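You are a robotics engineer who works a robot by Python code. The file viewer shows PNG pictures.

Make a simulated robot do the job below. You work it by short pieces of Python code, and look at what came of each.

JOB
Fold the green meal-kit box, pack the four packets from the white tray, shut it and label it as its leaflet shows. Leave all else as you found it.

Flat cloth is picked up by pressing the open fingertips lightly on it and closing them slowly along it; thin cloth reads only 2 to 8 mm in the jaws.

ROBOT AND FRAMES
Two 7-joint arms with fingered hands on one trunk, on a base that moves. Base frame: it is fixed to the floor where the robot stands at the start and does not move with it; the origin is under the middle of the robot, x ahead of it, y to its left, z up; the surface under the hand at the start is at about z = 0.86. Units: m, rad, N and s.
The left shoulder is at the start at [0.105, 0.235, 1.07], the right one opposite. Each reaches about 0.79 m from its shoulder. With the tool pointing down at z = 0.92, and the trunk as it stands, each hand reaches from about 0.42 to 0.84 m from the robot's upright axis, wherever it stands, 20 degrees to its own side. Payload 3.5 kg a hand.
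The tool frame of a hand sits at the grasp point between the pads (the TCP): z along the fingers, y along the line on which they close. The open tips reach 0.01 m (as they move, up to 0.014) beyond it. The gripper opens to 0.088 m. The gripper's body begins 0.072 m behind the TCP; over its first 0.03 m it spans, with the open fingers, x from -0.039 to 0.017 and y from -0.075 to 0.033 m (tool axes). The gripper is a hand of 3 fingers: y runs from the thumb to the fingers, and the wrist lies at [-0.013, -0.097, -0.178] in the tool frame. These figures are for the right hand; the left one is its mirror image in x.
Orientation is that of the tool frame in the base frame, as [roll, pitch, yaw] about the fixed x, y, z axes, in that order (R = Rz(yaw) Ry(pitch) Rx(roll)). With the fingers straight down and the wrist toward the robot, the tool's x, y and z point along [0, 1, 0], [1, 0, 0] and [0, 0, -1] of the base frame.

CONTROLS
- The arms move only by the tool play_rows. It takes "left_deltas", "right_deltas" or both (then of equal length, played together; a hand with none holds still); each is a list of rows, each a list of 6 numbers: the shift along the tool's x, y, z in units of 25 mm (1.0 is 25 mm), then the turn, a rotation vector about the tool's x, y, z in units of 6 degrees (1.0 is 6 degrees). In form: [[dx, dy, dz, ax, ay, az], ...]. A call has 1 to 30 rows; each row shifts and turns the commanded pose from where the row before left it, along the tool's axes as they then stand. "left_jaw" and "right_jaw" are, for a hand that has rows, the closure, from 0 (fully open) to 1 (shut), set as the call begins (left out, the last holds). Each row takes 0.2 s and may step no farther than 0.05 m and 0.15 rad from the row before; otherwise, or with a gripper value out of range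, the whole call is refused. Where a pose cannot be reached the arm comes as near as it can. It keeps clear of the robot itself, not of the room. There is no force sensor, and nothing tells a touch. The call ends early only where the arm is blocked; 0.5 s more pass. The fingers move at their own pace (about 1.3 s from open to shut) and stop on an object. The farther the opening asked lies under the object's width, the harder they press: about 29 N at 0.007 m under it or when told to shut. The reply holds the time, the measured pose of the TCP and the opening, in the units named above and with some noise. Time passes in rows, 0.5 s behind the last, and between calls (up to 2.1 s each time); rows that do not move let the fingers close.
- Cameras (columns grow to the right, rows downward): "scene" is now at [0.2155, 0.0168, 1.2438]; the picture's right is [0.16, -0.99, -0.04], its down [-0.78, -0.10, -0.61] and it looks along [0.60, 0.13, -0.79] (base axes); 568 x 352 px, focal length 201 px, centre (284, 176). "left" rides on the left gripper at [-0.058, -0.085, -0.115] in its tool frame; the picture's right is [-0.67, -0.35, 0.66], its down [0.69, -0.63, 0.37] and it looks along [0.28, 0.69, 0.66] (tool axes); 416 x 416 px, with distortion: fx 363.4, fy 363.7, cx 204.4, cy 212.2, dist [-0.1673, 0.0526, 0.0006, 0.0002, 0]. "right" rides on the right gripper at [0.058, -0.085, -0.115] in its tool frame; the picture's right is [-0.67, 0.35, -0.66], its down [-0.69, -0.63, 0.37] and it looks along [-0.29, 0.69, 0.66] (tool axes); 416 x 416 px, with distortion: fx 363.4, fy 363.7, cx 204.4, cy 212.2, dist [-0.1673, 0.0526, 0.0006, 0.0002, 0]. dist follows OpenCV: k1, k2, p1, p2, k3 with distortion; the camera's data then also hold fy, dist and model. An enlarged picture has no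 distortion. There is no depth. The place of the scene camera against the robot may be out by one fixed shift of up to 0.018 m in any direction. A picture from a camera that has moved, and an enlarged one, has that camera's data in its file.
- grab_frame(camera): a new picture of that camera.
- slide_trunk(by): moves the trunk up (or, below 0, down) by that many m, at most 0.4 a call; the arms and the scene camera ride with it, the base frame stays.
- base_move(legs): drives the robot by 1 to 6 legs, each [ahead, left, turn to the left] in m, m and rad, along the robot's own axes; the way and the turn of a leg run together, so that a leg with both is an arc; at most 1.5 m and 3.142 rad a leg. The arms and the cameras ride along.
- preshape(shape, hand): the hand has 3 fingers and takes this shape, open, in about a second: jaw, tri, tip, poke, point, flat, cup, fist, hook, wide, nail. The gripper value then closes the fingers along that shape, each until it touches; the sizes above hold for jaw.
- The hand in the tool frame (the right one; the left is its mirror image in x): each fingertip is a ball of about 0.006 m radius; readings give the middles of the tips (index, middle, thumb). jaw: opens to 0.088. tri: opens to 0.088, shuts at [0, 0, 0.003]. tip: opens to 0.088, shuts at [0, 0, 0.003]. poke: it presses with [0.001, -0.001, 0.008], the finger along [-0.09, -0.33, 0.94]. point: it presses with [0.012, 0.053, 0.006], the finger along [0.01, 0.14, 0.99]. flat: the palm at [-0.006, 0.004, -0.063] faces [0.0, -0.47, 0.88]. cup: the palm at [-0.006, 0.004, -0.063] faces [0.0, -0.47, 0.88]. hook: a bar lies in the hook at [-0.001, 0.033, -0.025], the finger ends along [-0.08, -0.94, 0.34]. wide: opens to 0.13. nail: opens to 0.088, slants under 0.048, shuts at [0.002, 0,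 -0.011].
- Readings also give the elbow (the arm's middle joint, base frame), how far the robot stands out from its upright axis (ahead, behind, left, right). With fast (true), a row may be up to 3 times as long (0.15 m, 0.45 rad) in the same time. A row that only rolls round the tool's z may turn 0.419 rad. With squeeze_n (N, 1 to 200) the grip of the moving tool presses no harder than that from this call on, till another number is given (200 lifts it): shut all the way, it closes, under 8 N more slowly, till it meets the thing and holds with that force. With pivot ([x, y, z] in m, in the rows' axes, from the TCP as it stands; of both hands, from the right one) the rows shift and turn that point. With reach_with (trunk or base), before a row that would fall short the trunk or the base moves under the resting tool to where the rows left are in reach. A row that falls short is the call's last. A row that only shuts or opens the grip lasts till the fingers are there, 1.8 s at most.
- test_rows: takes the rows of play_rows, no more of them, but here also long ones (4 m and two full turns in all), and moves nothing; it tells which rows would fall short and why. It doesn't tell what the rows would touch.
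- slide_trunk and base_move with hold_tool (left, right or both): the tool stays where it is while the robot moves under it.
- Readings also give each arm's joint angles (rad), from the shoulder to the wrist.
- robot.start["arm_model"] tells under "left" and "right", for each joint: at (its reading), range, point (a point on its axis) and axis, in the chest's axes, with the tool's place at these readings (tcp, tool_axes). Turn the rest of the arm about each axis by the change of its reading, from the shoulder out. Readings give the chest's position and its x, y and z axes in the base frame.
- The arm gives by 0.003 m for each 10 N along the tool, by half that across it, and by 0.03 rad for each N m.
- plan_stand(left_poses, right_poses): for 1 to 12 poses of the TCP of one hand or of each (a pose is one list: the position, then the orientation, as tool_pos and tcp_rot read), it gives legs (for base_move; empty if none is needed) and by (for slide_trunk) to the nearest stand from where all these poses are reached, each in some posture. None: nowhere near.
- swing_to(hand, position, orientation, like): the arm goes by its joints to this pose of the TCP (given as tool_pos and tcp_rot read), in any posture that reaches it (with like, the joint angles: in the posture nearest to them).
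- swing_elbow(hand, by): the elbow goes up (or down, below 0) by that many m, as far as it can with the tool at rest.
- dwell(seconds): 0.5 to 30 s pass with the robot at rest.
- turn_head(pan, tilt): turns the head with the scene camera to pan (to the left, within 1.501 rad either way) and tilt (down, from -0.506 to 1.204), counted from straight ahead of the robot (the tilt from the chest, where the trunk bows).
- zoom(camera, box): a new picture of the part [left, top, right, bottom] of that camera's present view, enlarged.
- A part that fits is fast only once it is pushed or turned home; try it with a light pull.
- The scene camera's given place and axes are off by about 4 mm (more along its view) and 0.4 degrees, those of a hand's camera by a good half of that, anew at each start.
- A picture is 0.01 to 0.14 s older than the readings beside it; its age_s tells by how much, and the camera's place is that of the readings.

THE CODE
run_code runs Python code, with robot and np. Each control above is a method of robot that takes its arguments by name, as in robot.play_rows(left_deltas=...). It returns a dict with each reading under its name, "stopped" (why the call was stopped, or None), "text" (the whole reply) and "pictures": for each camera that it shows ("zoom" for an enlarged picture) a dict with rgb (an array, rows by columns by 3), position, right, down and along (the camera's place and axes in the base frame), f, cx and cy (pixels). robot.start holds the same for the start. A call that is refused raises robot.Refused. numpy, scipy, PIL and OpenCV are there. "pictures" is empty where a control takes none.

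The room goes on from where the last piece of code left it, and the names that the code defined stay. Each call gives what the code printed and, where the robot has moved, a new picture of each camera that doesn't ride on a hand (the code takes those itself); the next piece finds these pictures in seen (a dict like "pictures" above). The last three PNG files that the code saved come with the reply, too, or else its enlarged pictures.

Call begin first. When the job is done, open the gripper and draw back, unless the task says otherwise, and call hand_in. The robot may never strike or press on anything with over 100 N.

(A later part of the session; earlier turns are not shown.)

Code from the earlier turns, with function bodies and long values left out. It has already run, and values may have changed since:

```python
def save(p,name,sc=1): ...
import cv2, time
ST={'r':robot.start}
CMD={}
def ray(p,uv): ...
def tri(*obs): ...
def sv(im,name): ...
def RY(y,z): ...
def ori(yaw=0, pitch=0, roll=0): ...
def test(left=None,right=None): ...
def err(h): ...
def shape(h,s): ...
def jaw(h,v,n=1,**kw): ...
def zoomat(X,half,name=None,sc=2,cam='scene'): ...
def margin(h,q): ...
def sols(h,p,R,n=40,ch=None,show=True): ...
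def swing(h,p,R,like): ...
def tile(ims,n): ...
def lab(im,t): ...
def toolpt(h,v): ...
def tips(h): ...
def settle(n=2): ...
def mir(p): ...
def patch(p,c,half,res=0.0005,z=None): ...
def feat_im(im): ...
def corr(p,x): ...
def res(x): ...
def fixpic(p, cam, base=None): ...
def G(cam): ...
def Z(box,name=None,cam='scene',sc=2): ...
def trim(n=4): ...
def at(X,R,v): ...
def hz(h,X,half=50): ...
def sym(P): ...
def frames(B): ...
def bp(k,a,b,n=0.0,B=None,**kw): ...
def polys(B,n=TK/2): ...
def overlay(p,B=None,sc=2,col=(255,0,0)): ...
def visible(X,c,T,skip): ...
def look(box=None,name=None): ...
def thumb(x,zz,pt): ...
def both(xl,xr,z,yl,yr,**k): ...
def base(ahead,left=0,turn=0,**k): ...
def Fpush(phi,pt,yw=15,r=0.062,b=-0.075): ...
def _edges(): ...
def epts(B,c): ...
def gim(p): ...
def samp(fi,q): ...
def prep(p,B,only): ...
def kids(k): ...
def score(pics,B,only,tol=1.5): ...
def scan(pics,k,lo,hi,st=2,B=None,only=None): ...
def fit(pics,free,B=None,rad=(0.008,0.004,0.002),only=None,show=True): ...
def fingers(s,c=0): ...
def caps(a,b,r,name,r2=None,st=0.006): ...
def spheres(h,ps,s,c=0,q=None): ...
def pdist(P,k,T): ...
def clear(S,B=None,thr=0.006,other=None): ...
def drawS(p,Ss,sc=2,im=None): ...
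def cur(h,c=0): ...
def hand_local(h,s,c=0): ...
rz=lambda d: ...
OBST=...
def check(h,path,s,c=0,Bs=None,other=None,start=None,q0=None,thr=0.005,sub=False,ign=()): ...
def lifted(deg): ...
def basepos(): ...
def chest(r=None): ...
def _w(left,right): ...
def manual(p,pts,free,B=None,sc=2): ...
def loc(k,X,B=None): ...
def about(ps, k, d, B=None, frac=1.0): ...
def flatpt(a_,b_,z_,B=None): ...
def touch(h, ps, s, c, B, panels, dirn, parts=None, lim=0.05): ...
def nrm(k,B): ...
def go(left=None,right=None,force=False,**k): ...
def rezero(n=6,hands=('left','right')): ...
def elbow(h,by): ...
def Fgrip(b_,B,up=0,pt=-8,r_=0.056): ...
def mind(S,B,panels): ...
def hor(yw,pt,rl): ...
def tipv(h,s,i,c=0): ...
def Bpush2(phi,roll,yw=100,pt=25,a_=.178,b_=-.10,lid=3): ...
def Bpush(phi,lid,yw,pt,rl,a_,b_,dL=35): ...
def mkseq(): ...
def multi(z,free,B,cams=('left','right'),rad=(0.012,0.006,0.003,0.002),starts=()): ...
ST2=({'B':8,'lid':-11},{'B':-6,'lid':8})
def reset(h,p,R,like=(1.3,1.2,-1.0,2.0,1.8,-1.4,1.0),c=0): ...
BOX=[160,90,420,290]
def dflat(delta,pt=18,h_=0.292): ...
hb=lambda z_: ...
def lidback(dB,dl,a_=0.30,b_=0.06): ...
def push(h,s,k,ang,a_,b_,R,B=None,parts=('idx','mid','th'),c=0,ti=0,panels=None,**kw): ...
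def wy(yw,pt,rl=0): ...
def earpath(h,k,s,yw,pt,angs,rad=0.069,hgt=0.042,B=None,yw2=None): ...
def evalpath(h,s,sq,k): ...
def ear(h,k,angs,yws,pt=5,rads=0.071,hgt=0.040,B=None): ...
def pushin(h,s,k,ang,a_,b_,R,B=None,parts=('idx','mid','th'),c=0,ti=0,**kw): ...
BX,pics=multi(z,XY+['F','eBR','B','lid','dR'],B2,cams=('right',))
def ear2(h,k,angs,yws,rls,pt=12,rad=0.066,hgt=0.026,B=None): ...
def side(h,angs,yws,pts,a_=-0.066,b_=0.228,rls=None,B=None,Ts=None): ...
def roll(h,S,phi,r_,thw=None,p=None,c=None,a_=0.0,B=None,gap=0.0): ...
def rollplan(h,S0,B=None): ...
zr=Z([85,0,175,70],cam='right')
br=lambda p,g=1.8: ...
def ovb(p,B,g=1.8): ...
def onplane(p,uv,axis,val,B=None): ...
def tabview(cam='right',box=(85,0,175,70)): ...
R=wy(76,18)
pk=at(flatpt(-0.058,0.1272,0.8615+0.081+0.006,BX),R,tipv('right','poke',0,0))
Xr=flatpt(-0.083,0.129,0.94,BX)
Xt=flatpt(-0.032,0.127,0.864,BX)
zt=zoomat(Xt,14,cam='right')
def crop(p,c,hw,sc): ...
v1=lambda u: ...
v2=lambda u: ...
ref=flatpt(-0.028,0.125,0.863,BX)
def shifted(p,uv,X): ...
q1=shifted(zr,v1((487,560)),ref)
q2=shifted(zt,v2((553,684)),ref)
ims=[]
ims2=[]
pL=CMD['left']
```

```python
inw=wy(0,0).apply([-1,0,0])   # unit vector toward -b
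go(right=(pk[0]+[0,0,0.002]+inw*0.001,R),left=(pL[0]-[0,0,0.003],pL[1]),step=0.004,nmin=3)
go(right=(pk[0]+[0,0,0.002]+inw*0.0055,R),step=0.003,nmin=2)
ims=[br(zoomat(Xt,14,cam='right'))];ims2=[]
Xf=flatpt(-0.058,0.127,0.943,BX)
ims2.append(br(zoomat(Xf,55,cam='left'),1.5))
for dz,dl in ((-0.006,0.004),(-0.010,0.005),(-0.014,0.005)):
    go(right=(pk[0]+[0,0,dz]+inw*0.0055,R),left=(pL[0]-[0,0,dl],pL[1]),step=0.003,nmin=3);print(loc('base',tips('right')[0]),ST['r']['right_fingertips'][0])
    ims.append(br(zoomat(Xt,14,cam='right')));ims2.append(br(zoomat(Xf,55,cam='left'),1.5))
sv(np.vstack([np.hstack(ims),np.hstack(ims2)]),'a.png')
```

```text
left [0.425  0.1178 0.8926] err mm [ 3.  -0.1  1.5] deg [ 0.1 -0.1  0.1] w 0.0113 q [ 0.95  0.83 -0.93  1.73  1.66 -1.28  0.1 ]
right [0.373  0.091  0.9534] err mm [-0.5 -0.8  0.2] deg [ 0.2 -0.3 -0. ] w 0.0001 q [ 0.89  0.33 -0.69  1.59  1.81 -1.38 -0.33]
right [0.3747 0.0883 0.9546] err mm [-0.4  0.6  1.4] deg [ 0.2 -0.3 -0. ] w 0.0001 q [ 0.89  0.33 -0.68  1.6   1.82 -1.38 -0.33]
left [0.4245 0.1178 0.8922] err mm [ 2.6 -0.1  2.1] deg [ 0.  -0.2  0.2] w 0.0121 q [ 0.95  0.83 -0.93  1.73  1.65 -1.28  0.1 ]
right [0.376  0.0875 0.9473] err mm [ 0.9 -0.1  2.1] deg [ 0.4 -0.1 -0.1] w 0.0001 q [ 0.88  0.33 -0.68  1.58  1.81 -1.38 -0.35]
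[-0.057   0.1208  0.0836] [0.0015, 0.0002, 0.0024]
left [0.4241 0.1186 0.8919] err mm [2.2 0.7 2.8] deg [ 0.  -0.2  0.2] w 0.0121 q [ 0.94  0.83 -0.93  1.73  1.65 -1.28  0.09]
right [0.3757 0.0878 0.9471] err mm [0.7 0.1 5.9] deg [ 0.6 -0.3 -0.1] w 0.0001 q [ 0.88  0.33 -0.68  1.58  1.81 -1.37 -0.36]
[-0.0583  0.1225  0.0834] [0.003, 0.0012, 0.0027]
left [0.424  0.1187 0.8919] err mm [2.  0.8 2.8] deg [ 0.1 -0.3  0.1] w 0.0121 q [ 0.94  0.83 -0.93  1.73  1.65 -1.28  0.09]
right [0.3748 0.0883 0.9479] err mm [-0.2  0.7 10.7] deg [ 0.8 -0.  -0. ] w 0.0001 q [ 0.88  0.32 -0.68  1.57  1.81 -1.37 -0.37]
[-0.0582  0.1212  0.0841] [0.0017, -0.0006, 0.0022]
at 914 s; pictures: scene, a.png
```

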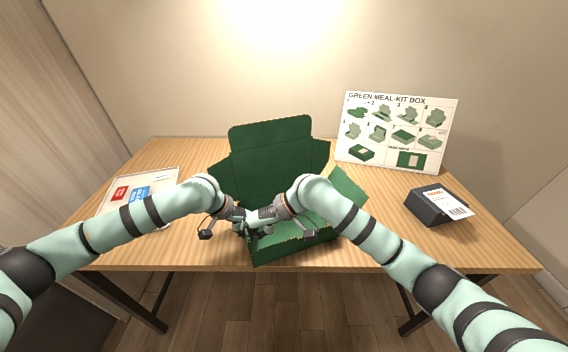

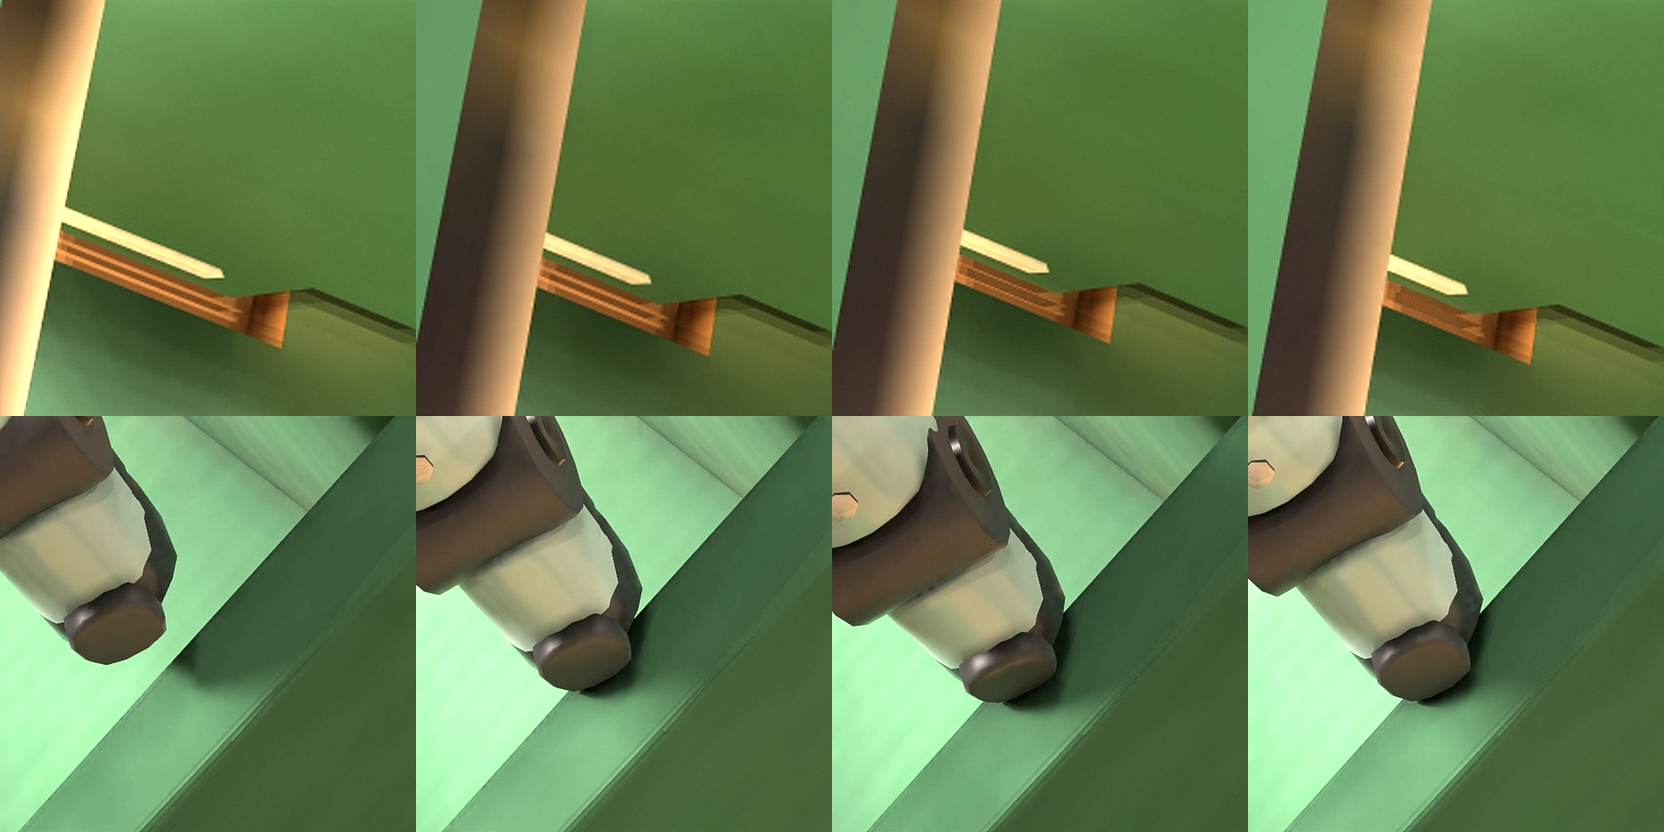

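```python
ims=[];ims2=[]
for f,c in ((10,1.0),(6,1.0),(30,0.78)):
    go(left=(None,None),left_jaw=c,squeeze_n=f,nmin=4);print(f,ST['r']['left_fingertips'],err('right')[0])
    ims.append(br(zoomat(Xt,14,cam='right')));ims2.append(br(zoomat(Xr,45,cam='left'),1.5))
sv(np.vstack([np.hstack(ims),np.hstack(ims2)]),'a.png')
```

```text
left [0.424  0.1187 0.892 ] err mm [2.  0.8 2.9] deg [-0.  -0.2  0.1] w 0.0116 q [ 0.94  0.83 -0.93  1.73  1.65 -1.28  0.09]
10 [[-0.004, 0.0135, 0.002], [0.0094, 0.0136, 0.0027], [-0.0014, -0.0043, 0.0013]] [-0.1396  0.7239 10.6013]
left [0.4235 0.1188 0.8915] err mm [1.6 0.9 2.4] deg [ 0.1 -0.3  0.1] w 0.0119 q [ 0.94  0.83 -0.93  1.73  1.65 -1.28  0.09]
6 [[-0.004, 0.0135, 0.002], [0.0085, 0.0134, 0.0036], [-0.0014, -0.0043, 0.0013]] [-0.6832  0.451   9.9013]
left [0.4222 0.1192 0.8889] err mm [ 0.3  1.3 -0.2] deg [ 0.2 -0.1  0.3] w 0.0153 q [ 0.94  0.83 -0.93  1.73  1.65 -1.28  0.09]
30 [[-0.0033, 0.0133, 0.0025], [0.0092, 0.0147, 0.0027], [-0.0003, -0.0099, 0.002]] [ 0.7587 -0.1497  8.0013]
at 918 s; pictures: scene, a.png
```

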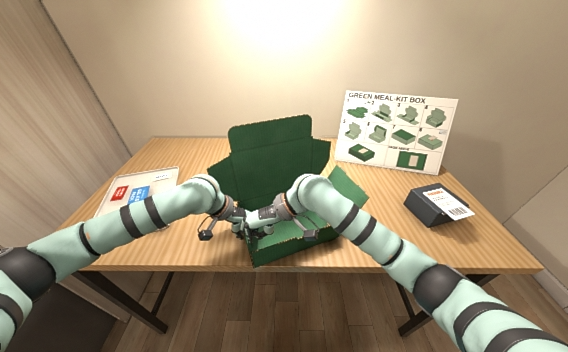

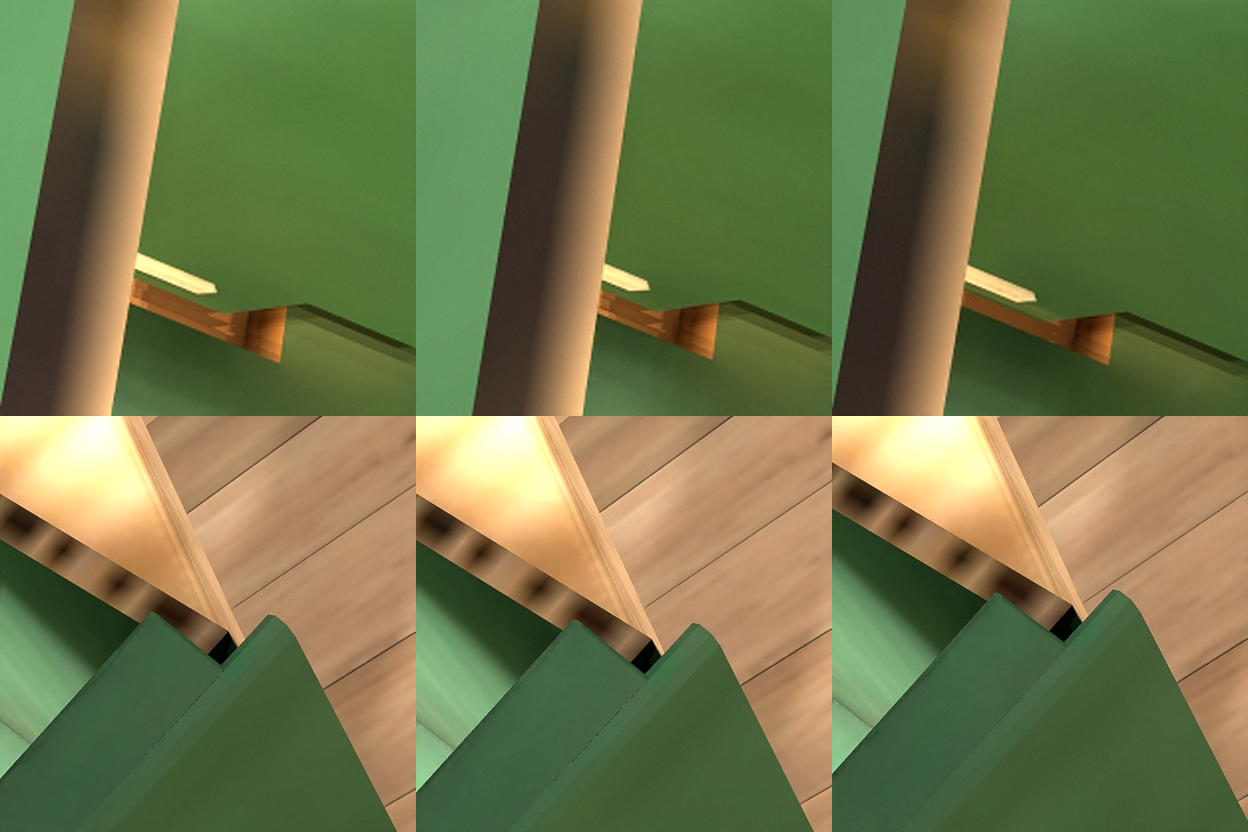

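```python
ims=[];ims2=[];zz=[]
for c in (0.72,0.6):
    go(left=(None,None),left_jaw=c,nmin=4);print(ST['r']['left_fingertips'],err('right')[0])
    zz.append(zoomat(Xt,14,cam='right'));ims.append(br(zz[-1]));ims2.append(br(zoomat(Xr,45,cam='left'),1.5))
sv(cv2.resize(np.vstack([np.hstack(ims),np.hstack(ims2)]),None,fx=1.6,fy=1.6),'a.png')
```

```text
left [0.422  0.1197 0.8893] err mm [0.1 1.8 0.2] deg [ 0.2 -0.1  0.3] w 0.0248 q [ 0.94  0.83 -0.93  1.73  1.65 -1.28  0.09]
[[-0.0054, 0.018, 0.0034], [0.0088, 0.0177, 0.004], [0.0007, -0.019, 0.002]] [ 0.5381 -0.1133  8.2013]
left [0.422  0.1197 0.8892] err mm [0.1 1.8 0.1] deg [ 0.2 -0.1  0.3] w 0.0342 q [ 0.94  0.83 -0.93  1.73  1.65 -1.28  0.09]
[[-0.0051, 0.0221, 0.0029], [0.0097, 0.0229, 0.0037], [0.0, -0.0238, 0.0026]] [ 0.6336 -0.0837  8.5013]
at 921 s; pictures: scene, a.png
```

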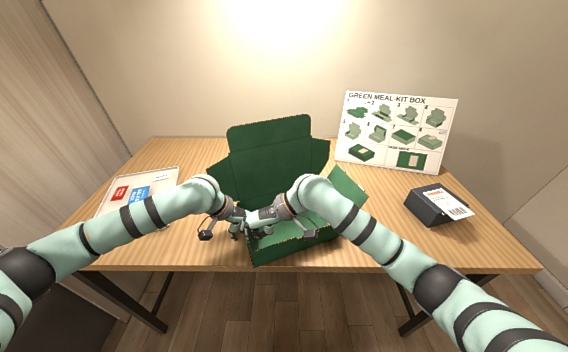

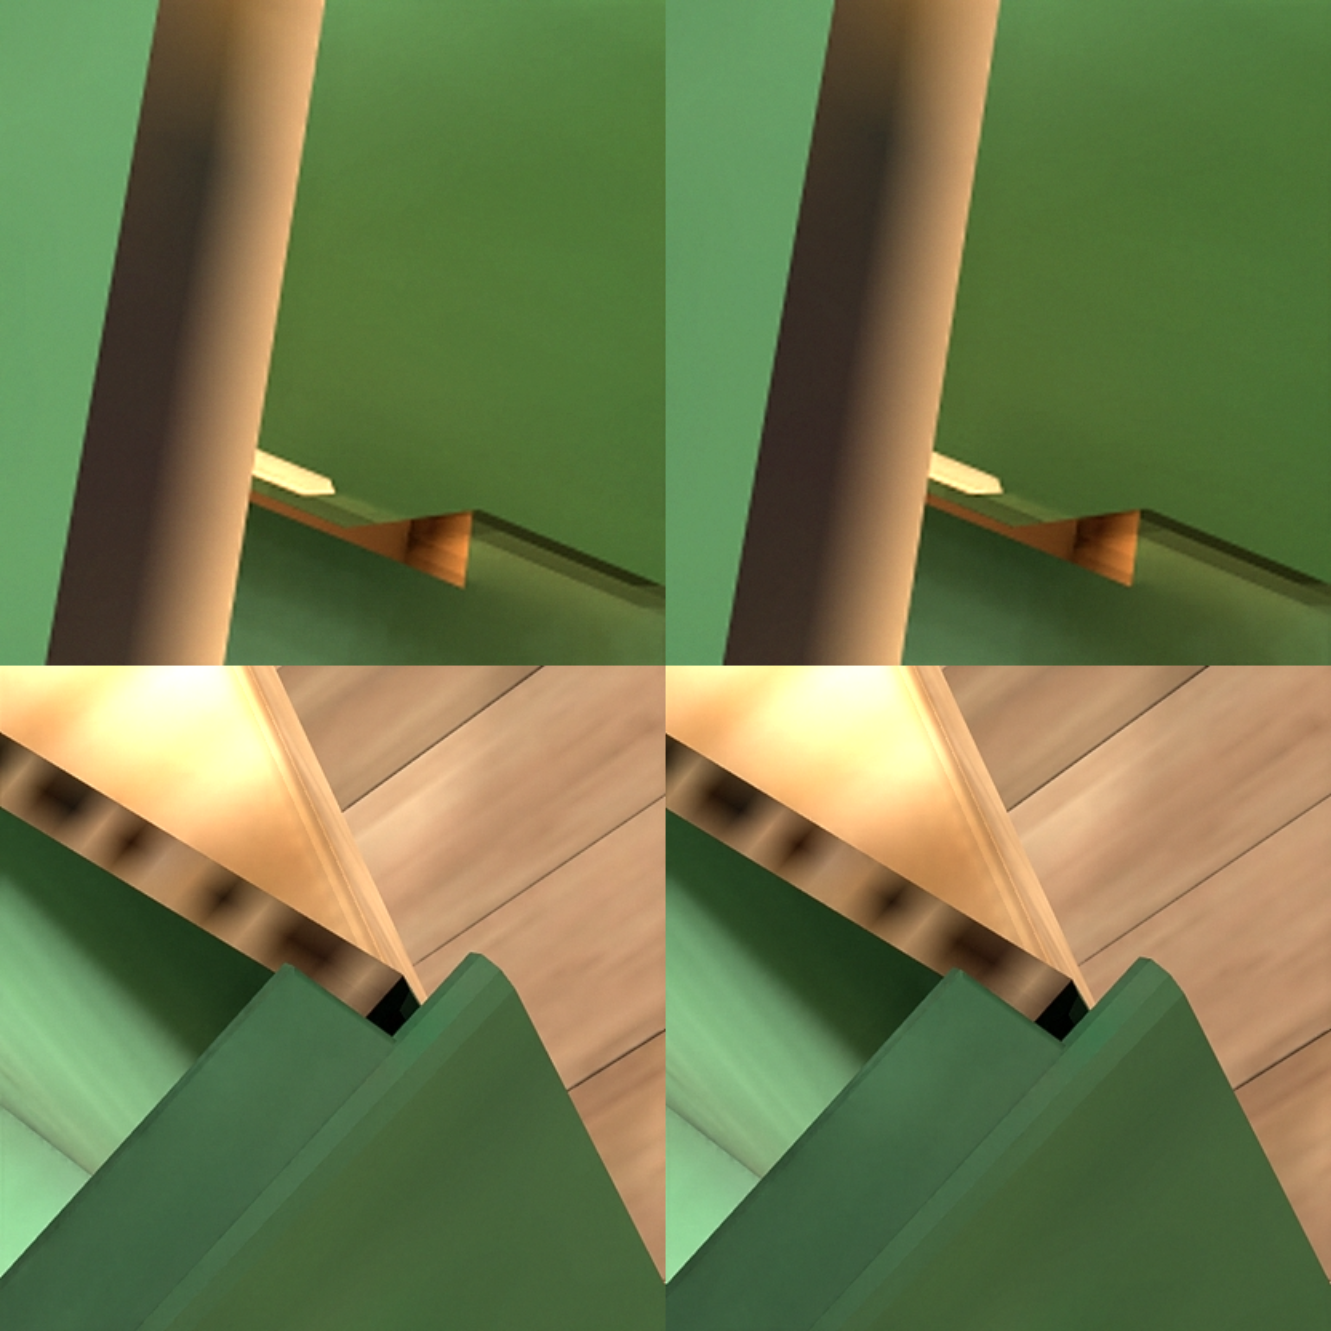

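```python
ims=[];ims2=[];zz=[]
for dz in (-0.018,-0.008,0.004):
    go(right=(pk[0]+[0,0,dz]+inw*0.0055,R),step=0.003,nmin=4)
    zz.append(zoomat(Xt,14,cam='right'));ims.append(br(zz[-1]));ims2.append(br(zoomat(Xr,45,cam='left'),1.5))
sv(cv2.resize(np.vstack([np.hstack(ims),np.hstack(ims2)]),None,fx=1.4,fy=1.4),'a.png')
```

```text
right [0.376  0.0876 0.9448] err mm [ 0.9  0.  11.6] deg [ 1.   0.  -0.2] w 0.0001 q [ 0.87  0.32 -0.68  1.57  1.82 -1.37 -0.37]
right [0.3761 0.0881 0.9451] err mm [1.  0.4 1.9] deg [ 0.4 -0.1 -0. ] w 0.0001 q [ 0.88  0.33 -0.69  1.59  1.81 -1.37 -0.35]
right [0.3734 0.0889 0.954 ] err mm [-1.7  1.3 -1.2] deg [ 0.2 -0.2 -0.1] w 0.0001 q [ 0.9   0.34 -0.69  1.6   1.82 -1.38 -0.32]
at 925 s; pictures: scene, a.png
```

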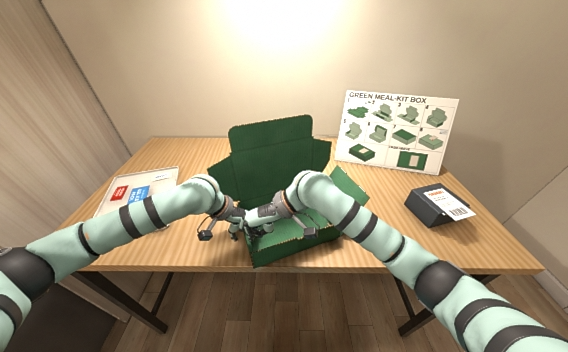

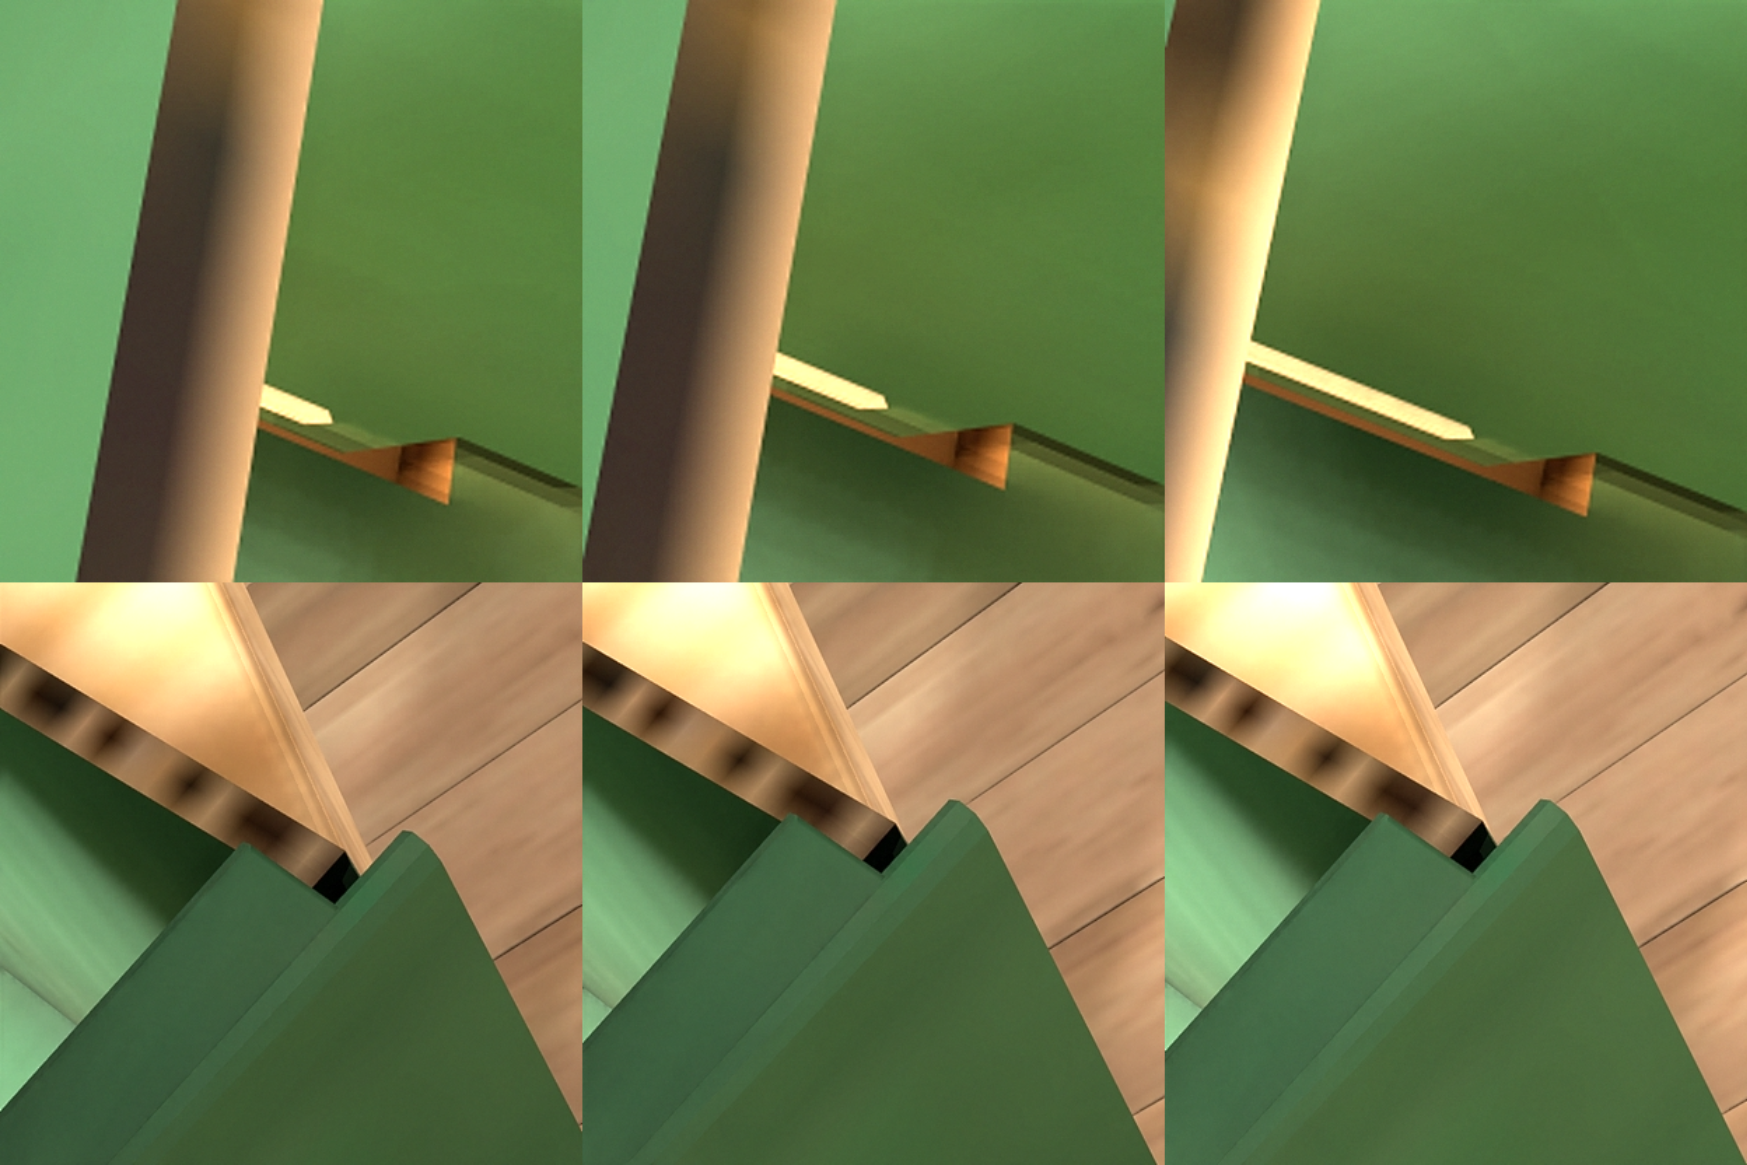

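```python
zA=zz[-1]
go(left=(CMD['left'][0]+[0,0,0.075],CMD['left'][1]),right=(pk[0]+[0,0,0.03]+inw*0.04,R),step=0.012)
go(left=(np.array([0.33,0.27,1.02]),wy(-60,0)),right=(flatpt(0.01,0.0,0.93,BX),wy(85,-10)),step=0.015)
zB=zoomat(Xt,12,cam='right');zC=zoomat(flatpt(0.045,0.127,0.864,BX),35,cam='right');zs=zoomat(flatpt(-0.084,0.129,0.94,BX),14)
sv(np.hstack([cv2.resize(br(zA),None,fx=2,fy=2),cv2.resize(br(zB),None,fx=2,fy=2)]),'a.png');sv(cv2.resize(br(zC),None,fx=2,fy=2),'b.png');sv(cv2.resize(br(zs,1.3),None,fx=2,fy=2),'c.png')
```

```text
left [0.422  0.118  0.9649] err mm [0.1 0.1 0.8] deg [ 0.1 -0.   0.3] w 0.0341 q [ 1.08  0.91 -0.91  1.82  1.81 -1.38  0.22]
right [0.3861 0.0564 0.979 ] err mm [-1.5  1.  -2.2] deg [ 0.2 -0.2 -0.1] w 0.0001 q [ 0.92  0.43 -0.64  1.63  1.92 -1.43 -0.31]
left [0.3297 0.2694 1.0216] err mm [-0.3 -0.6  1.6] deg [-0.1  0.  -0.1] w 0.0341 q [ 0.65  1.71 -0.6   2.35  1.72 -0.91  0.51]
right [ 0.4803 -0.0008  0.9287] err mm [-0.2 -0.7 -1.3] deg [0.3 0.1 0.1] w 0.0001 q [ 1.23  0.33 -0.8   1.04  1.97 -1.78 -0.52]
at 930 s; pictures: scene, a.png, b.png, c.png
```

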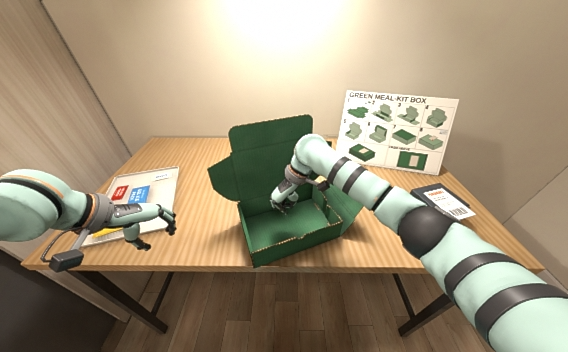

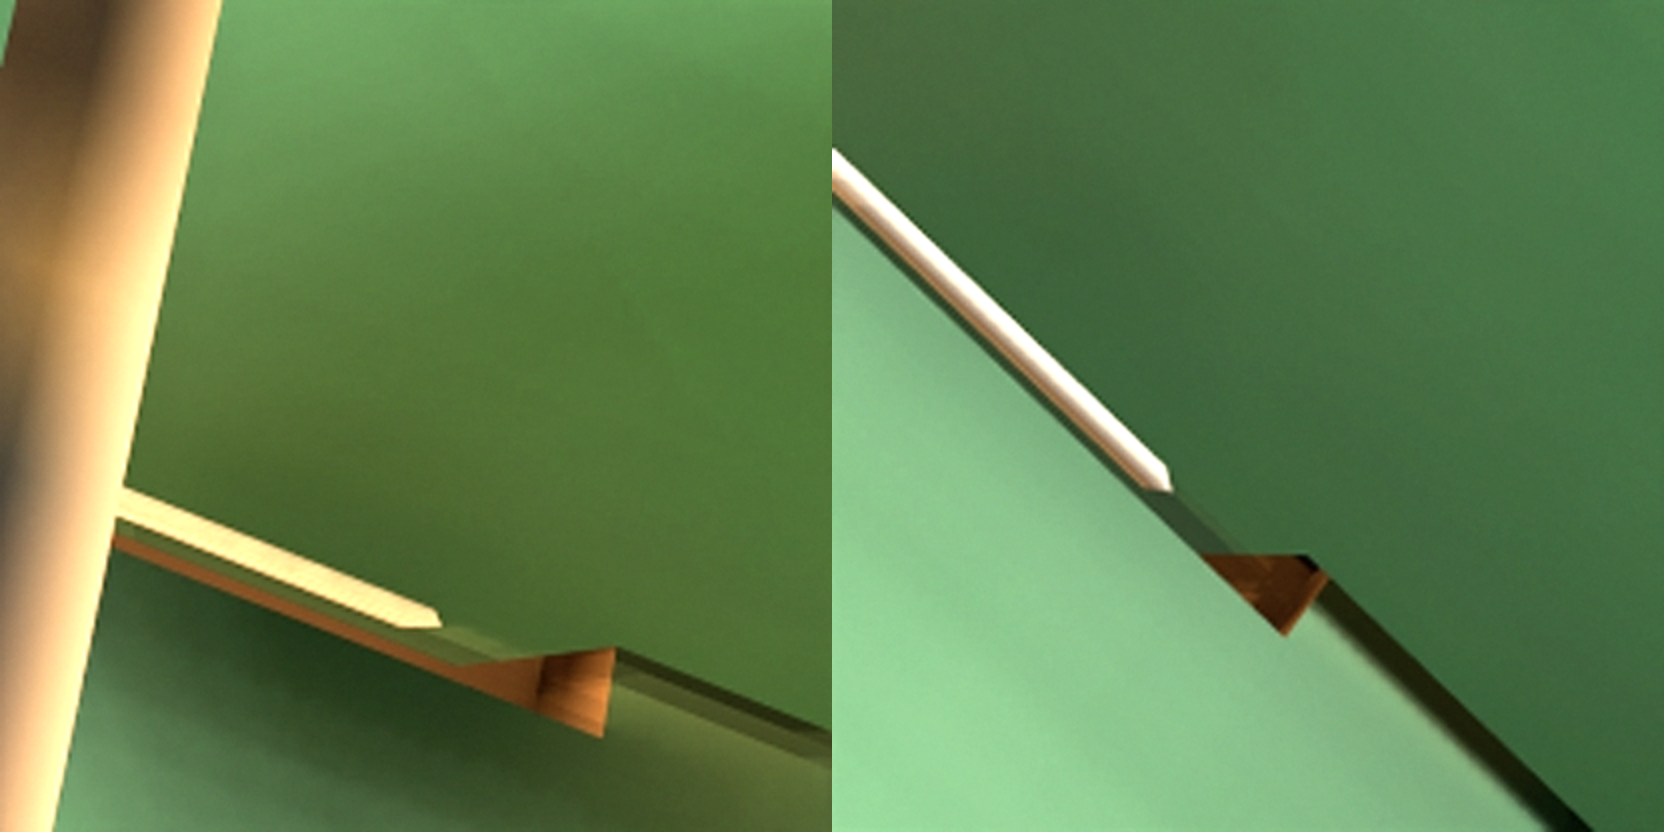

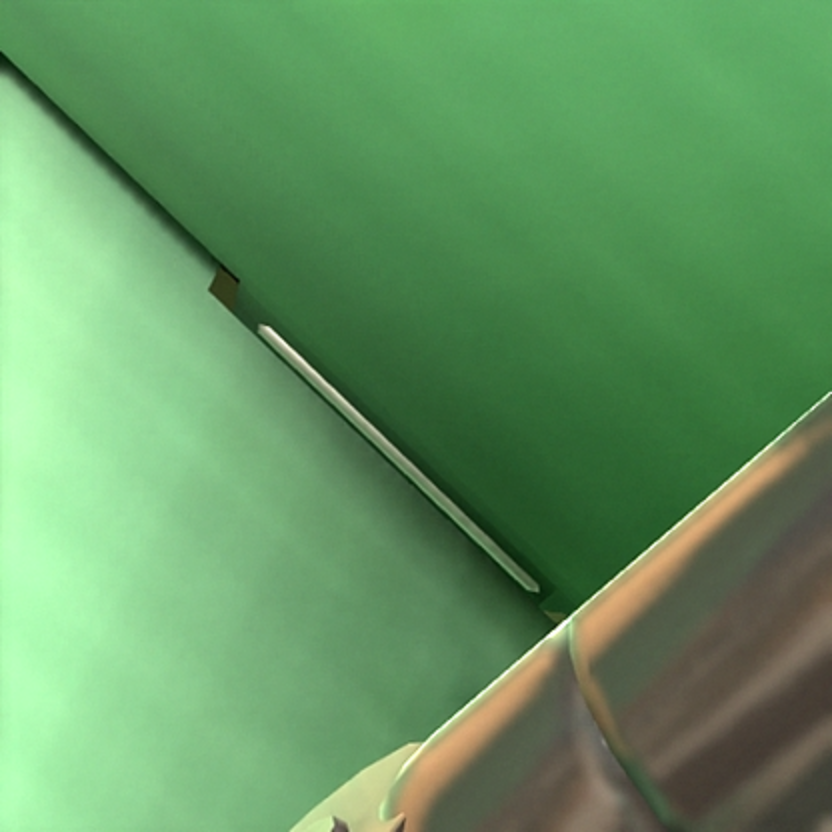

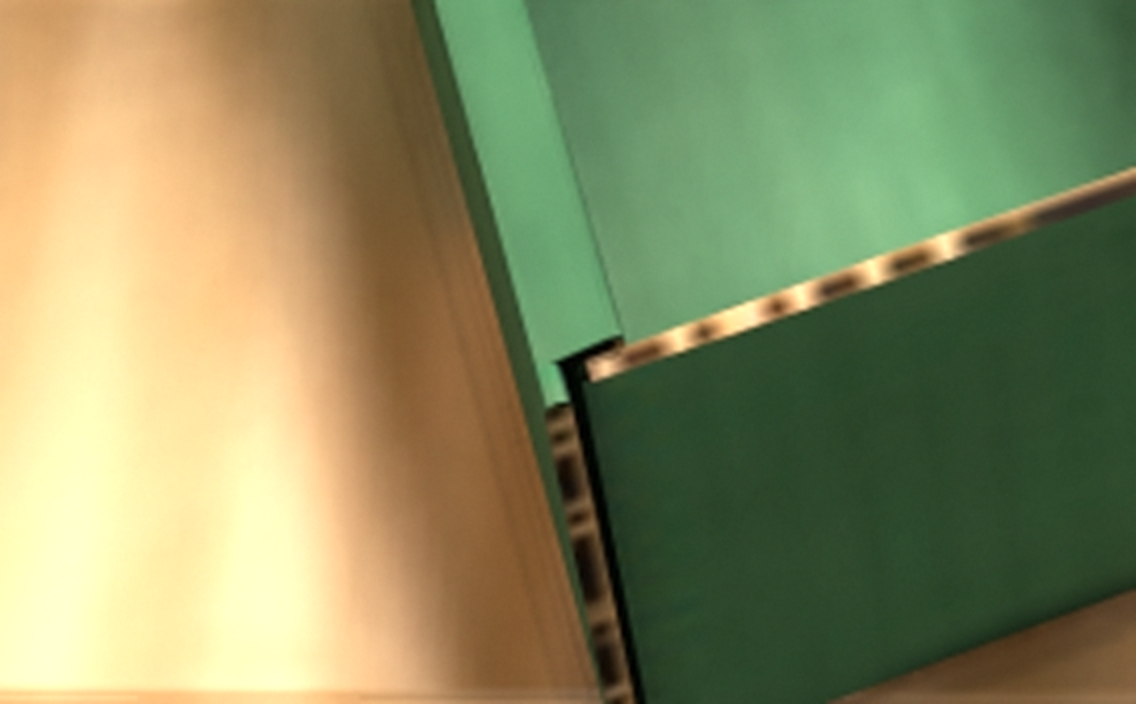

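```python
q1=shifted(zA,v2((602,737)),ref);q2=shifted(zB,v2((1285-832,635)),ref)
for nm,a,b in (('bead',(441,624),(1172-832,491)),('Icorner',(614,648),(1306-832,555))):
    X,e=tri((q1,v2(a)),(q2,v2(b)));print(nm,(loc('base',X)*1000).round(1),e)
for uv in ((555,362),(620,335)): print(uv,(onplane(zs,np.array(uv)/2,0,-0.084)*1000).round(1))
go(right=(flatpt(-0.03,-0.03,1.02,BX),wy(55,0)),step=0.02)
BL=dict(BX,SL=90,TL=88,IL=92,B=85,lid=-2,eFL=90,eBL=90)
z=look(BOX);Bn,pics=multi(z,['x','y','yaw','F','B','lid'],BL,starts=ST2)
sv(overlay(z,Bn),'a.png');sv(np.hstack([overlay(pics[1],Bn),overlay(pics[2],Bn)]),'b.png')
```

```text
bead [-32.3 126.1   1.2] [0.0, 0.0]
Icorner [-29.  126.1   2.9] [0.0, 0.0]
(555, 362) [-84.  131.2  79.6]
(620, 335) [-84.  124.7  80.4]
right [ 0.4531 -0.0427  1.018 ] err mm [-1.  -0.2 -2. ] deg [0. 0. 0.] w 0.0001 q [ 1.12  0.67 -0.7   1.62  1.89 -1.57  0.12]
multi {'x': 0.4737, 'y': -0.0048, 'yaw': 21.2, 'F': 89.7, 'B': 91.9, 'lid': -9.7} score 17.7
at 932 s; pictures: scene, a.png, b.png
```

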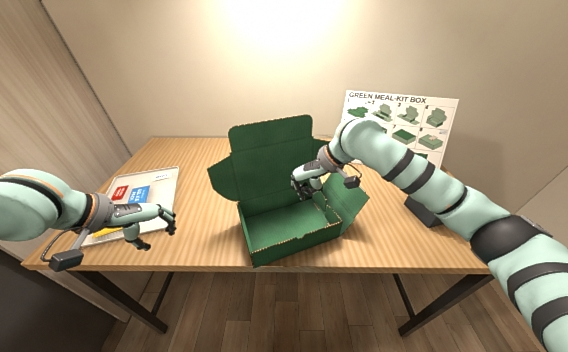

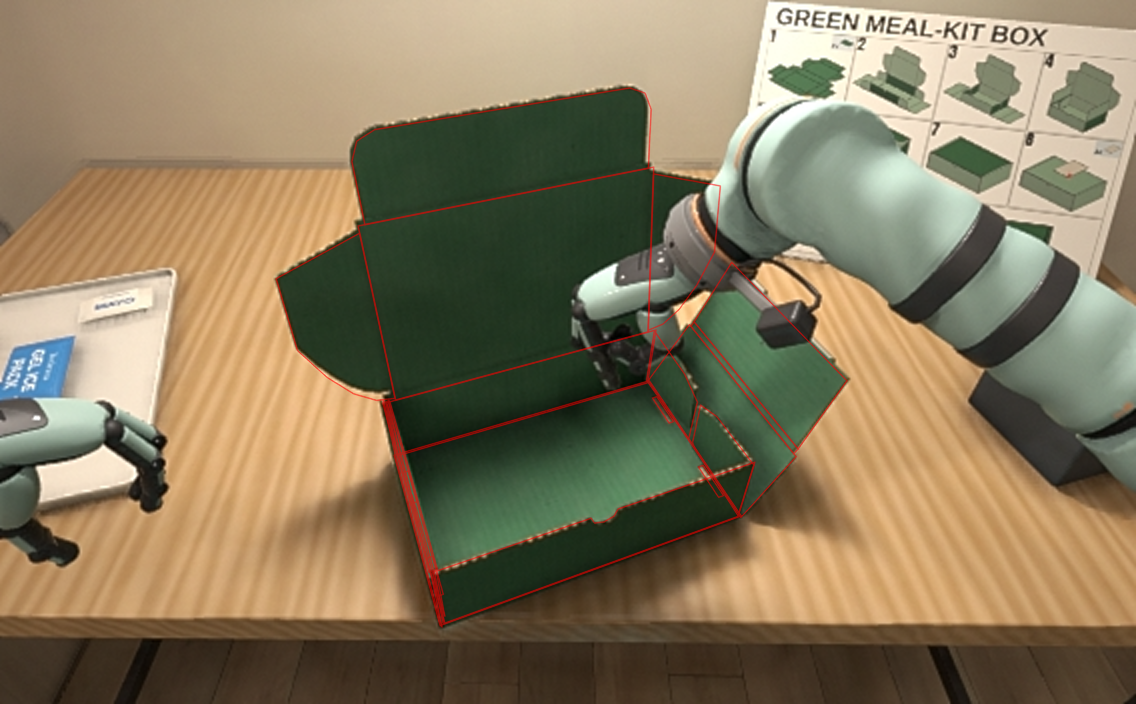

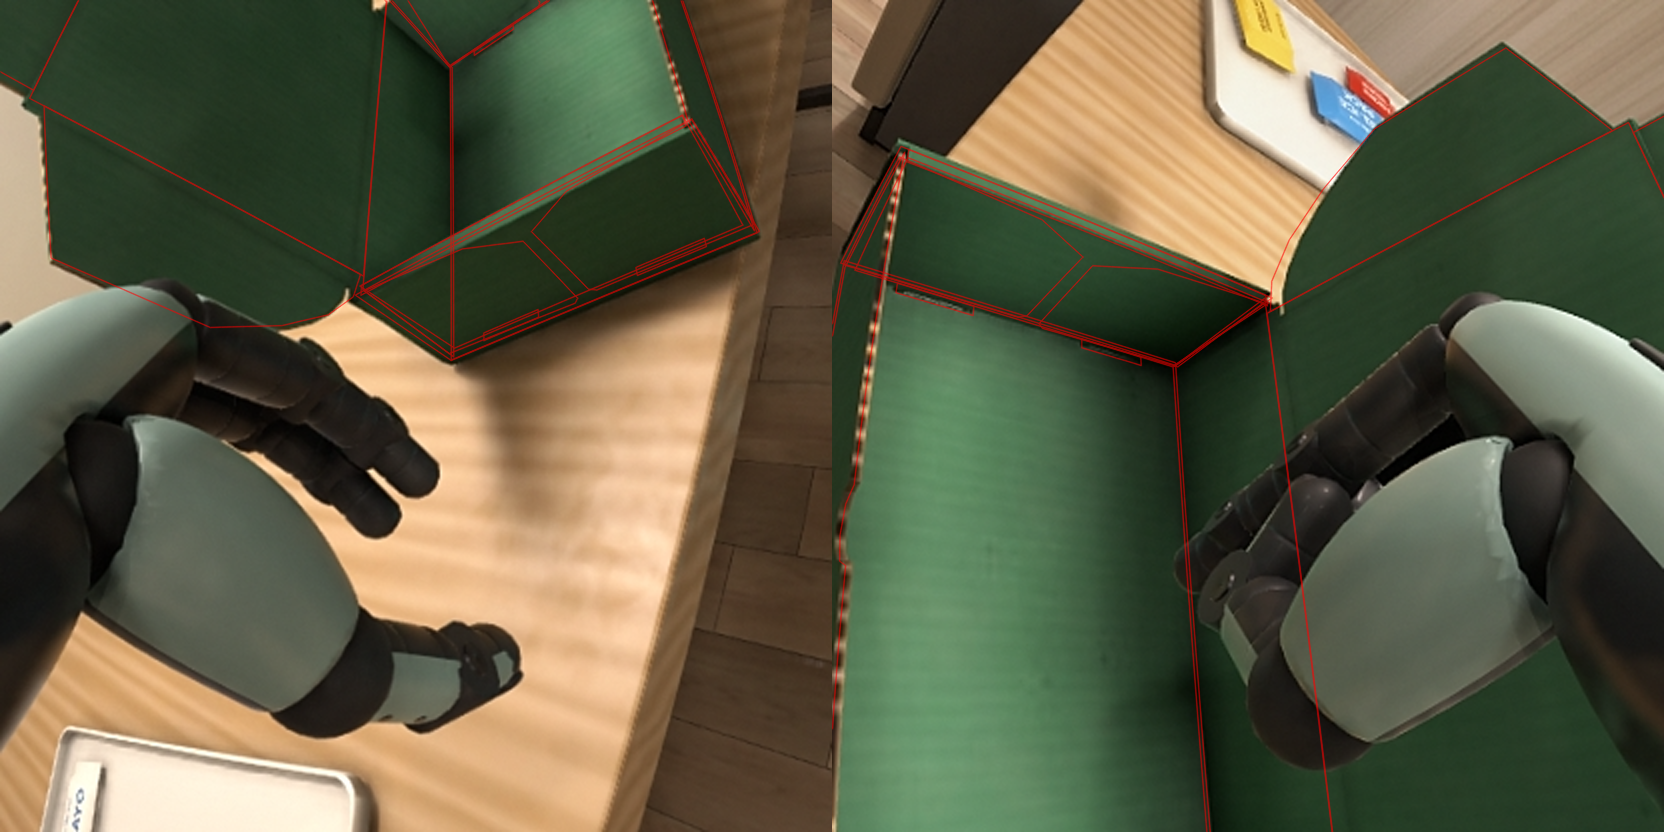

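```python
BX.update(BL);BX.update(x=0.4725,y=-0.0042,yaw=21.2,F=89.8,B=86,lid=-3)
Bt=dict(BX,x=0.475,y=0.0,yaw=-10)
rpR=rollplan('right',BX['SR'],B=Bt)
def hR(B,yw,pt): return hor(B['yaw']+yw,pt,0)
holdL=(flatpt(0.0,0.02,0.8705,Bt),hR(Bt,-60,0))
qR=np.array([0.15,0.75,-0.1,1.67,2.55,-1.2,-1.14]);st=rpR[0][0]
for ps,Bq,c,p in rpR[::2]:
    qR=check('right',[ps],'jaw',c,Bq,other=spheres('left',holdL,'jaw',0),q0=qR,start=st,thr=0.004,ign=('IR','SR','eFR'));st=ps
Rk=hR(Bt,-76,18);pkL=at(flatpt(-0.058,-0.122,0.9485,Bt),Rk,tipv('left','poke',0,0))
check('left',[holdL,(holdL[0]+[0,0,0.13],holdL[1]),pkL],'poke',0,rpR[-1][1],q0=[1.2,0.47,-1.13,1.21,1.86,-1.09,-0.34],start=holdL,other=spheres('right',rpR[-1][0],'jaw',0.9))
```

```text
r 0 ok m 0.04 q4 1.22 {'forearm:printer': -4, 'wrist:printer': 2}
r 0 ok m 0.45 q4 1.53 {}
r 0 ok m 0.53 q4 1.50 {}
r 0 ok m 0.69 q4 1.51 {}
r 0 ok m 0.88 q4 1.54 {}
r 0 ok m 0.95 q4 1.53 {}
r 0 ok m 0.97 q4 1.53 {'th3:eBR': 4}
l 0 ok m 0.98 q4 1.33 {'idx3:base': -1, 'idx3:table': 2}
l 1 ok m 0.98 q4 1.48 {}
l 2 ok m 0.86 q4 1.54 {'idx3:TR': 5}
at 932 s; pictures: none, as the robot has not moved
```

```python
OBST['label']=(np.array([0.465,-0.508,0.93]),OBST['printer'][1],np.array([0.06,0.05,0.012]))
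Bt=dict(BX,x=0.480,y=0.035,yaw=-21)
Bs=[{k:BX[k]+(Bt[k]-BX[k])*t for k in BX} for t in np.linspace(0,1,6)]
shape('right','jaw');jaw('right',0.4);jaw('left',0.4)
go(left=(np.array([0.38,0.20,1.03]),wy(-50,0)))
base(-0.06)
z=look([170,90,420,280]);Bn,pics=multi(z,['x','y','yaw'],BX);BX.update(Bn)
Bs=[{k:BX[k]+(Bt[k]-BX[k])*t for k in BX} for t in np.linspace(0,1,6)]
pl_=[Fgrip(0.098,BX,0.08),Fgrip(0.098,BX)]+[Fgrip(0.098,B) for B in Bs[1:]]
pr_=[Fgrip(-0.105,BX,0.08),Fgrip(-0.105,BX)]+[Fgrip(-0.105,B) for B in Bs[1:]]
check('right',pr_,'jaw',0.4,[BX]+Bs,other=cur('left',0.4),sub=False);check('left',pl_,'jaw',0.4,[BX]+Bs,other=[spheres('right',p,'jaw',0.4) for p in pr_],sub=False)
print(test(left=pl_,right=pr_))
```

```text
right jaw [[0.0045, 0.0452, 0.0041], [-0.0087, 0.044, 0.0045], [-0.0003, -0.0469, 0.002]] 0.0786
right jaw 0.4 [[0.0051, 0.0329, 0.003], [-0.0095, 0.0317, 0.0032], [0.0, -0.0327, 0.0031]] 0.0555
left jaw 0.4 [[-0.0056, 0.0324, 0.0037], [0.01, 0.0322, 0.004], [-0.0003, -0.0328, 0.0024]] 0.0509
left [0.3786 0.201  1.0307] err mm [-1.4  1.   0.7] deg [ 0.1  0.2 -0.2] w 0.051 q [ 0.97  1.33 -0.76  2.28  1.55 -1.36  1.09]
base at [-0.1128  0.0034] 0.012 None
multi {'x': 0.472, 'y': -0.0029, 'yaw': 21.4} score 15.7
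r 0 ok m 0.80 q4 1.72 {}
r 1 ok m 0.86 q4 1.66 {}
r 2 ok m 0.77 q4 1.74 {}
r 3 ok m 0.72 q4 1.80 {}
r 4 ok m 0.69 q4 1.82 {}
r 5 ok m 0.70 q4 1.81 {}
r 6 ok m 0.54 q4 1.77 {}
l 0 ok m 0.44 q4 1.88 {}
l 1 ok m 0.50 q4 1.82 {}
l 2 ok m 0.67 q4 1.85 {}
l 3 ok m 0.67 q4 1.84 {}
l 4 ok m 0.71 q4 1.81 {}
l 5 ok m 0.78 q4 1.74 {}
l 6 ok m 0.87 q4 1.64 {}
every row is in reach
left fingertips at the last pose, as now bent (base frame): [[0.615, 0.19, 0.91], [0.624, 0.202, 0.909], [0.568, 0.233, 0.92]]
right fingertips at the last pose, as now bent (base frame): [[0.496, 0.038, 0.909], [0.486, 0.027, 0.909], [0.441, 0.074, 0.918]]
at 940 s; pictures: scene, 1263_zoom.png
```

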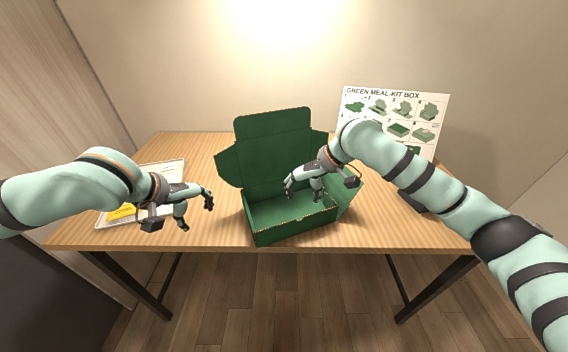

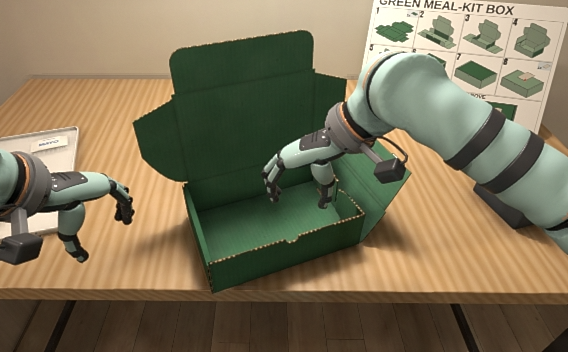

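```python
go(right=pr_[0],step=0.015);go(left=[(pl_[0][0]+[0,0.02,0.02],pl_[0][1]),pl_[0]],step=0.015)
go(left=pl_[1],right=pr_[1],step=0.012)
r=go(left=(None,None),right=(None,None),left_jaw=1,right_jaw=1,squeeze_n=14,nmin=7)
go(left=[Fgrip(0.098,B,0.001) for B in Bs[1:]],right=[Fgrip(-0.105,B,0.001) for B in Bs[1:]],step=0.006,rstep=0.04)
go(left=Fgrip(0.098,Bt),right=Fgrip(-0.105,Bt),quiet=True)
go(left=(None,None),right=(None,None),left_jaw=0.4,right_jaw=0.4,squeeze_n=30,nmin=5,quiet=True)
go(left=Fgrip(0.098,Bt,0.085),right=Fgrip(-0.105,Bt,0.085),step=0.012)
go(right=[(np.array([0.33,-0.10,1.05]),ori(10,0)),(np.array([0.31,-0.23,1.04]),ori(35,5))],left=(flatpt(-0.05,0.04,1.02,Bt),ori(-21-55,0)),left_jaw=0,step=0.02)
z=look([170,90,420,280]);Bn,pics=multi(z,['x','y','yaw','F'],Bt);BX.update(Bn)
sv(overlay(z,Bn),'a.png');sv(np.hstack([overlay(pics[1],Bn),overlay(pics[2],Bn)]),'b.png')
```

```text
right [ 0.4311 -0.1326  0.9968] err mm [ 1.  -0.5 -0.7] deg [-0.   0.1  0.3] w 0.0555 q [ 1.14  0.86 -0.85  1.73  1.54 -1.63  1.12]
left [0.3578 0.055  0.9987] err mm [ 1.9 -1.8  1.2] deg [-0.1 -0.   0.1] w 0.051 q [ 1.51  0.67 -1.28  1.89  1.76 -2.09  2.58]
left [0.3559 0.0567 0.9161] err mm [-0.  -0.1 -1.4] deg [-0.1 -0.   0.1] w 0.051 q [ 1.35  0.61 -1.35  1.84  1.5  -1.98  2.53]
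right [ 0.4293 -0.1345  0.915 ] err mm [-0.8 -2.4 -2.5] deg [0.1 0.1 0.3] w 0.0555 q [ 1.01  0.8  -0.89  1.68  1.34 -1.48  1.04]
left [0.3551 0.0563 0.9154] err mm [-0.8 -0.6 -2.1] deg [-0.1 -0.   0.1] w 0.0 q [ 1.35  0.61 -1.35  1.84  1.5  -1.98  2.53]
right [ 0.4295 -0.1341  0.9154] err mm [-0.6 -1.9 -2.1] deg [-0.   0.1  0. ] w 0.0002 q [ 1.01  0.8  -0.89  1.68  1.34 -1.48  1.04]
left [0.4359 0.1583 0.9185] err mm [1.2 0.9 0. ] deg [-0.  -0.   0.2] w 0.0 q [ 1.18  0.91 -1.15  1.66  1.39 -1.27  1.05]
right [ 0.3612 -0.032   0.9173] err mm [-0.7  0.1 -1.2] deg [-0.1 -0.  -0. ] w 0.0002 q [ 1.14  0.5  -1.09  1.79  1.46 -2.24  2.49]
left [0.4347 0.1581 1.0037] err mm [0.  0.7 1.2] deg [-0.   0.1  0.3] w 0.0527 q [ 1.32  0.98 -1.1   1.72  1.6  -1.42  1.1 ]
right [ 0.3611 -0.0352  1.001 ] err mm [-0.8 -3.  -1.5] deg [ 0.1 -0.1  0.2] w 0.053 q [ 1.33  0.57 -1.05  1.86  1.77 -2.38  2.62]
left [0.4475 0.0915 1.0178] err mm [-0.1  1.3 -2.2] deg [0.  0.1 0. ] w 0.0823 q [ 1.27  0.75 -0.89  1.37  2.07 -1.42 -0.17]
right [ 0.3083 -0.2312  1.0385] err mm [-1.7 -1.2 -1.5] deg [ 0.  -0.1 -0.2] w 0.053 q [ 0.44  1.01 -0.04  2.3   1.7  -1.73  0.78]
multi {'x': 0.4719, 'y': 0.0386, 'yaw': -20.4, 'F': 92.1} score 20.5
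at 968 s; pictures: scene, a.png, b.png
```

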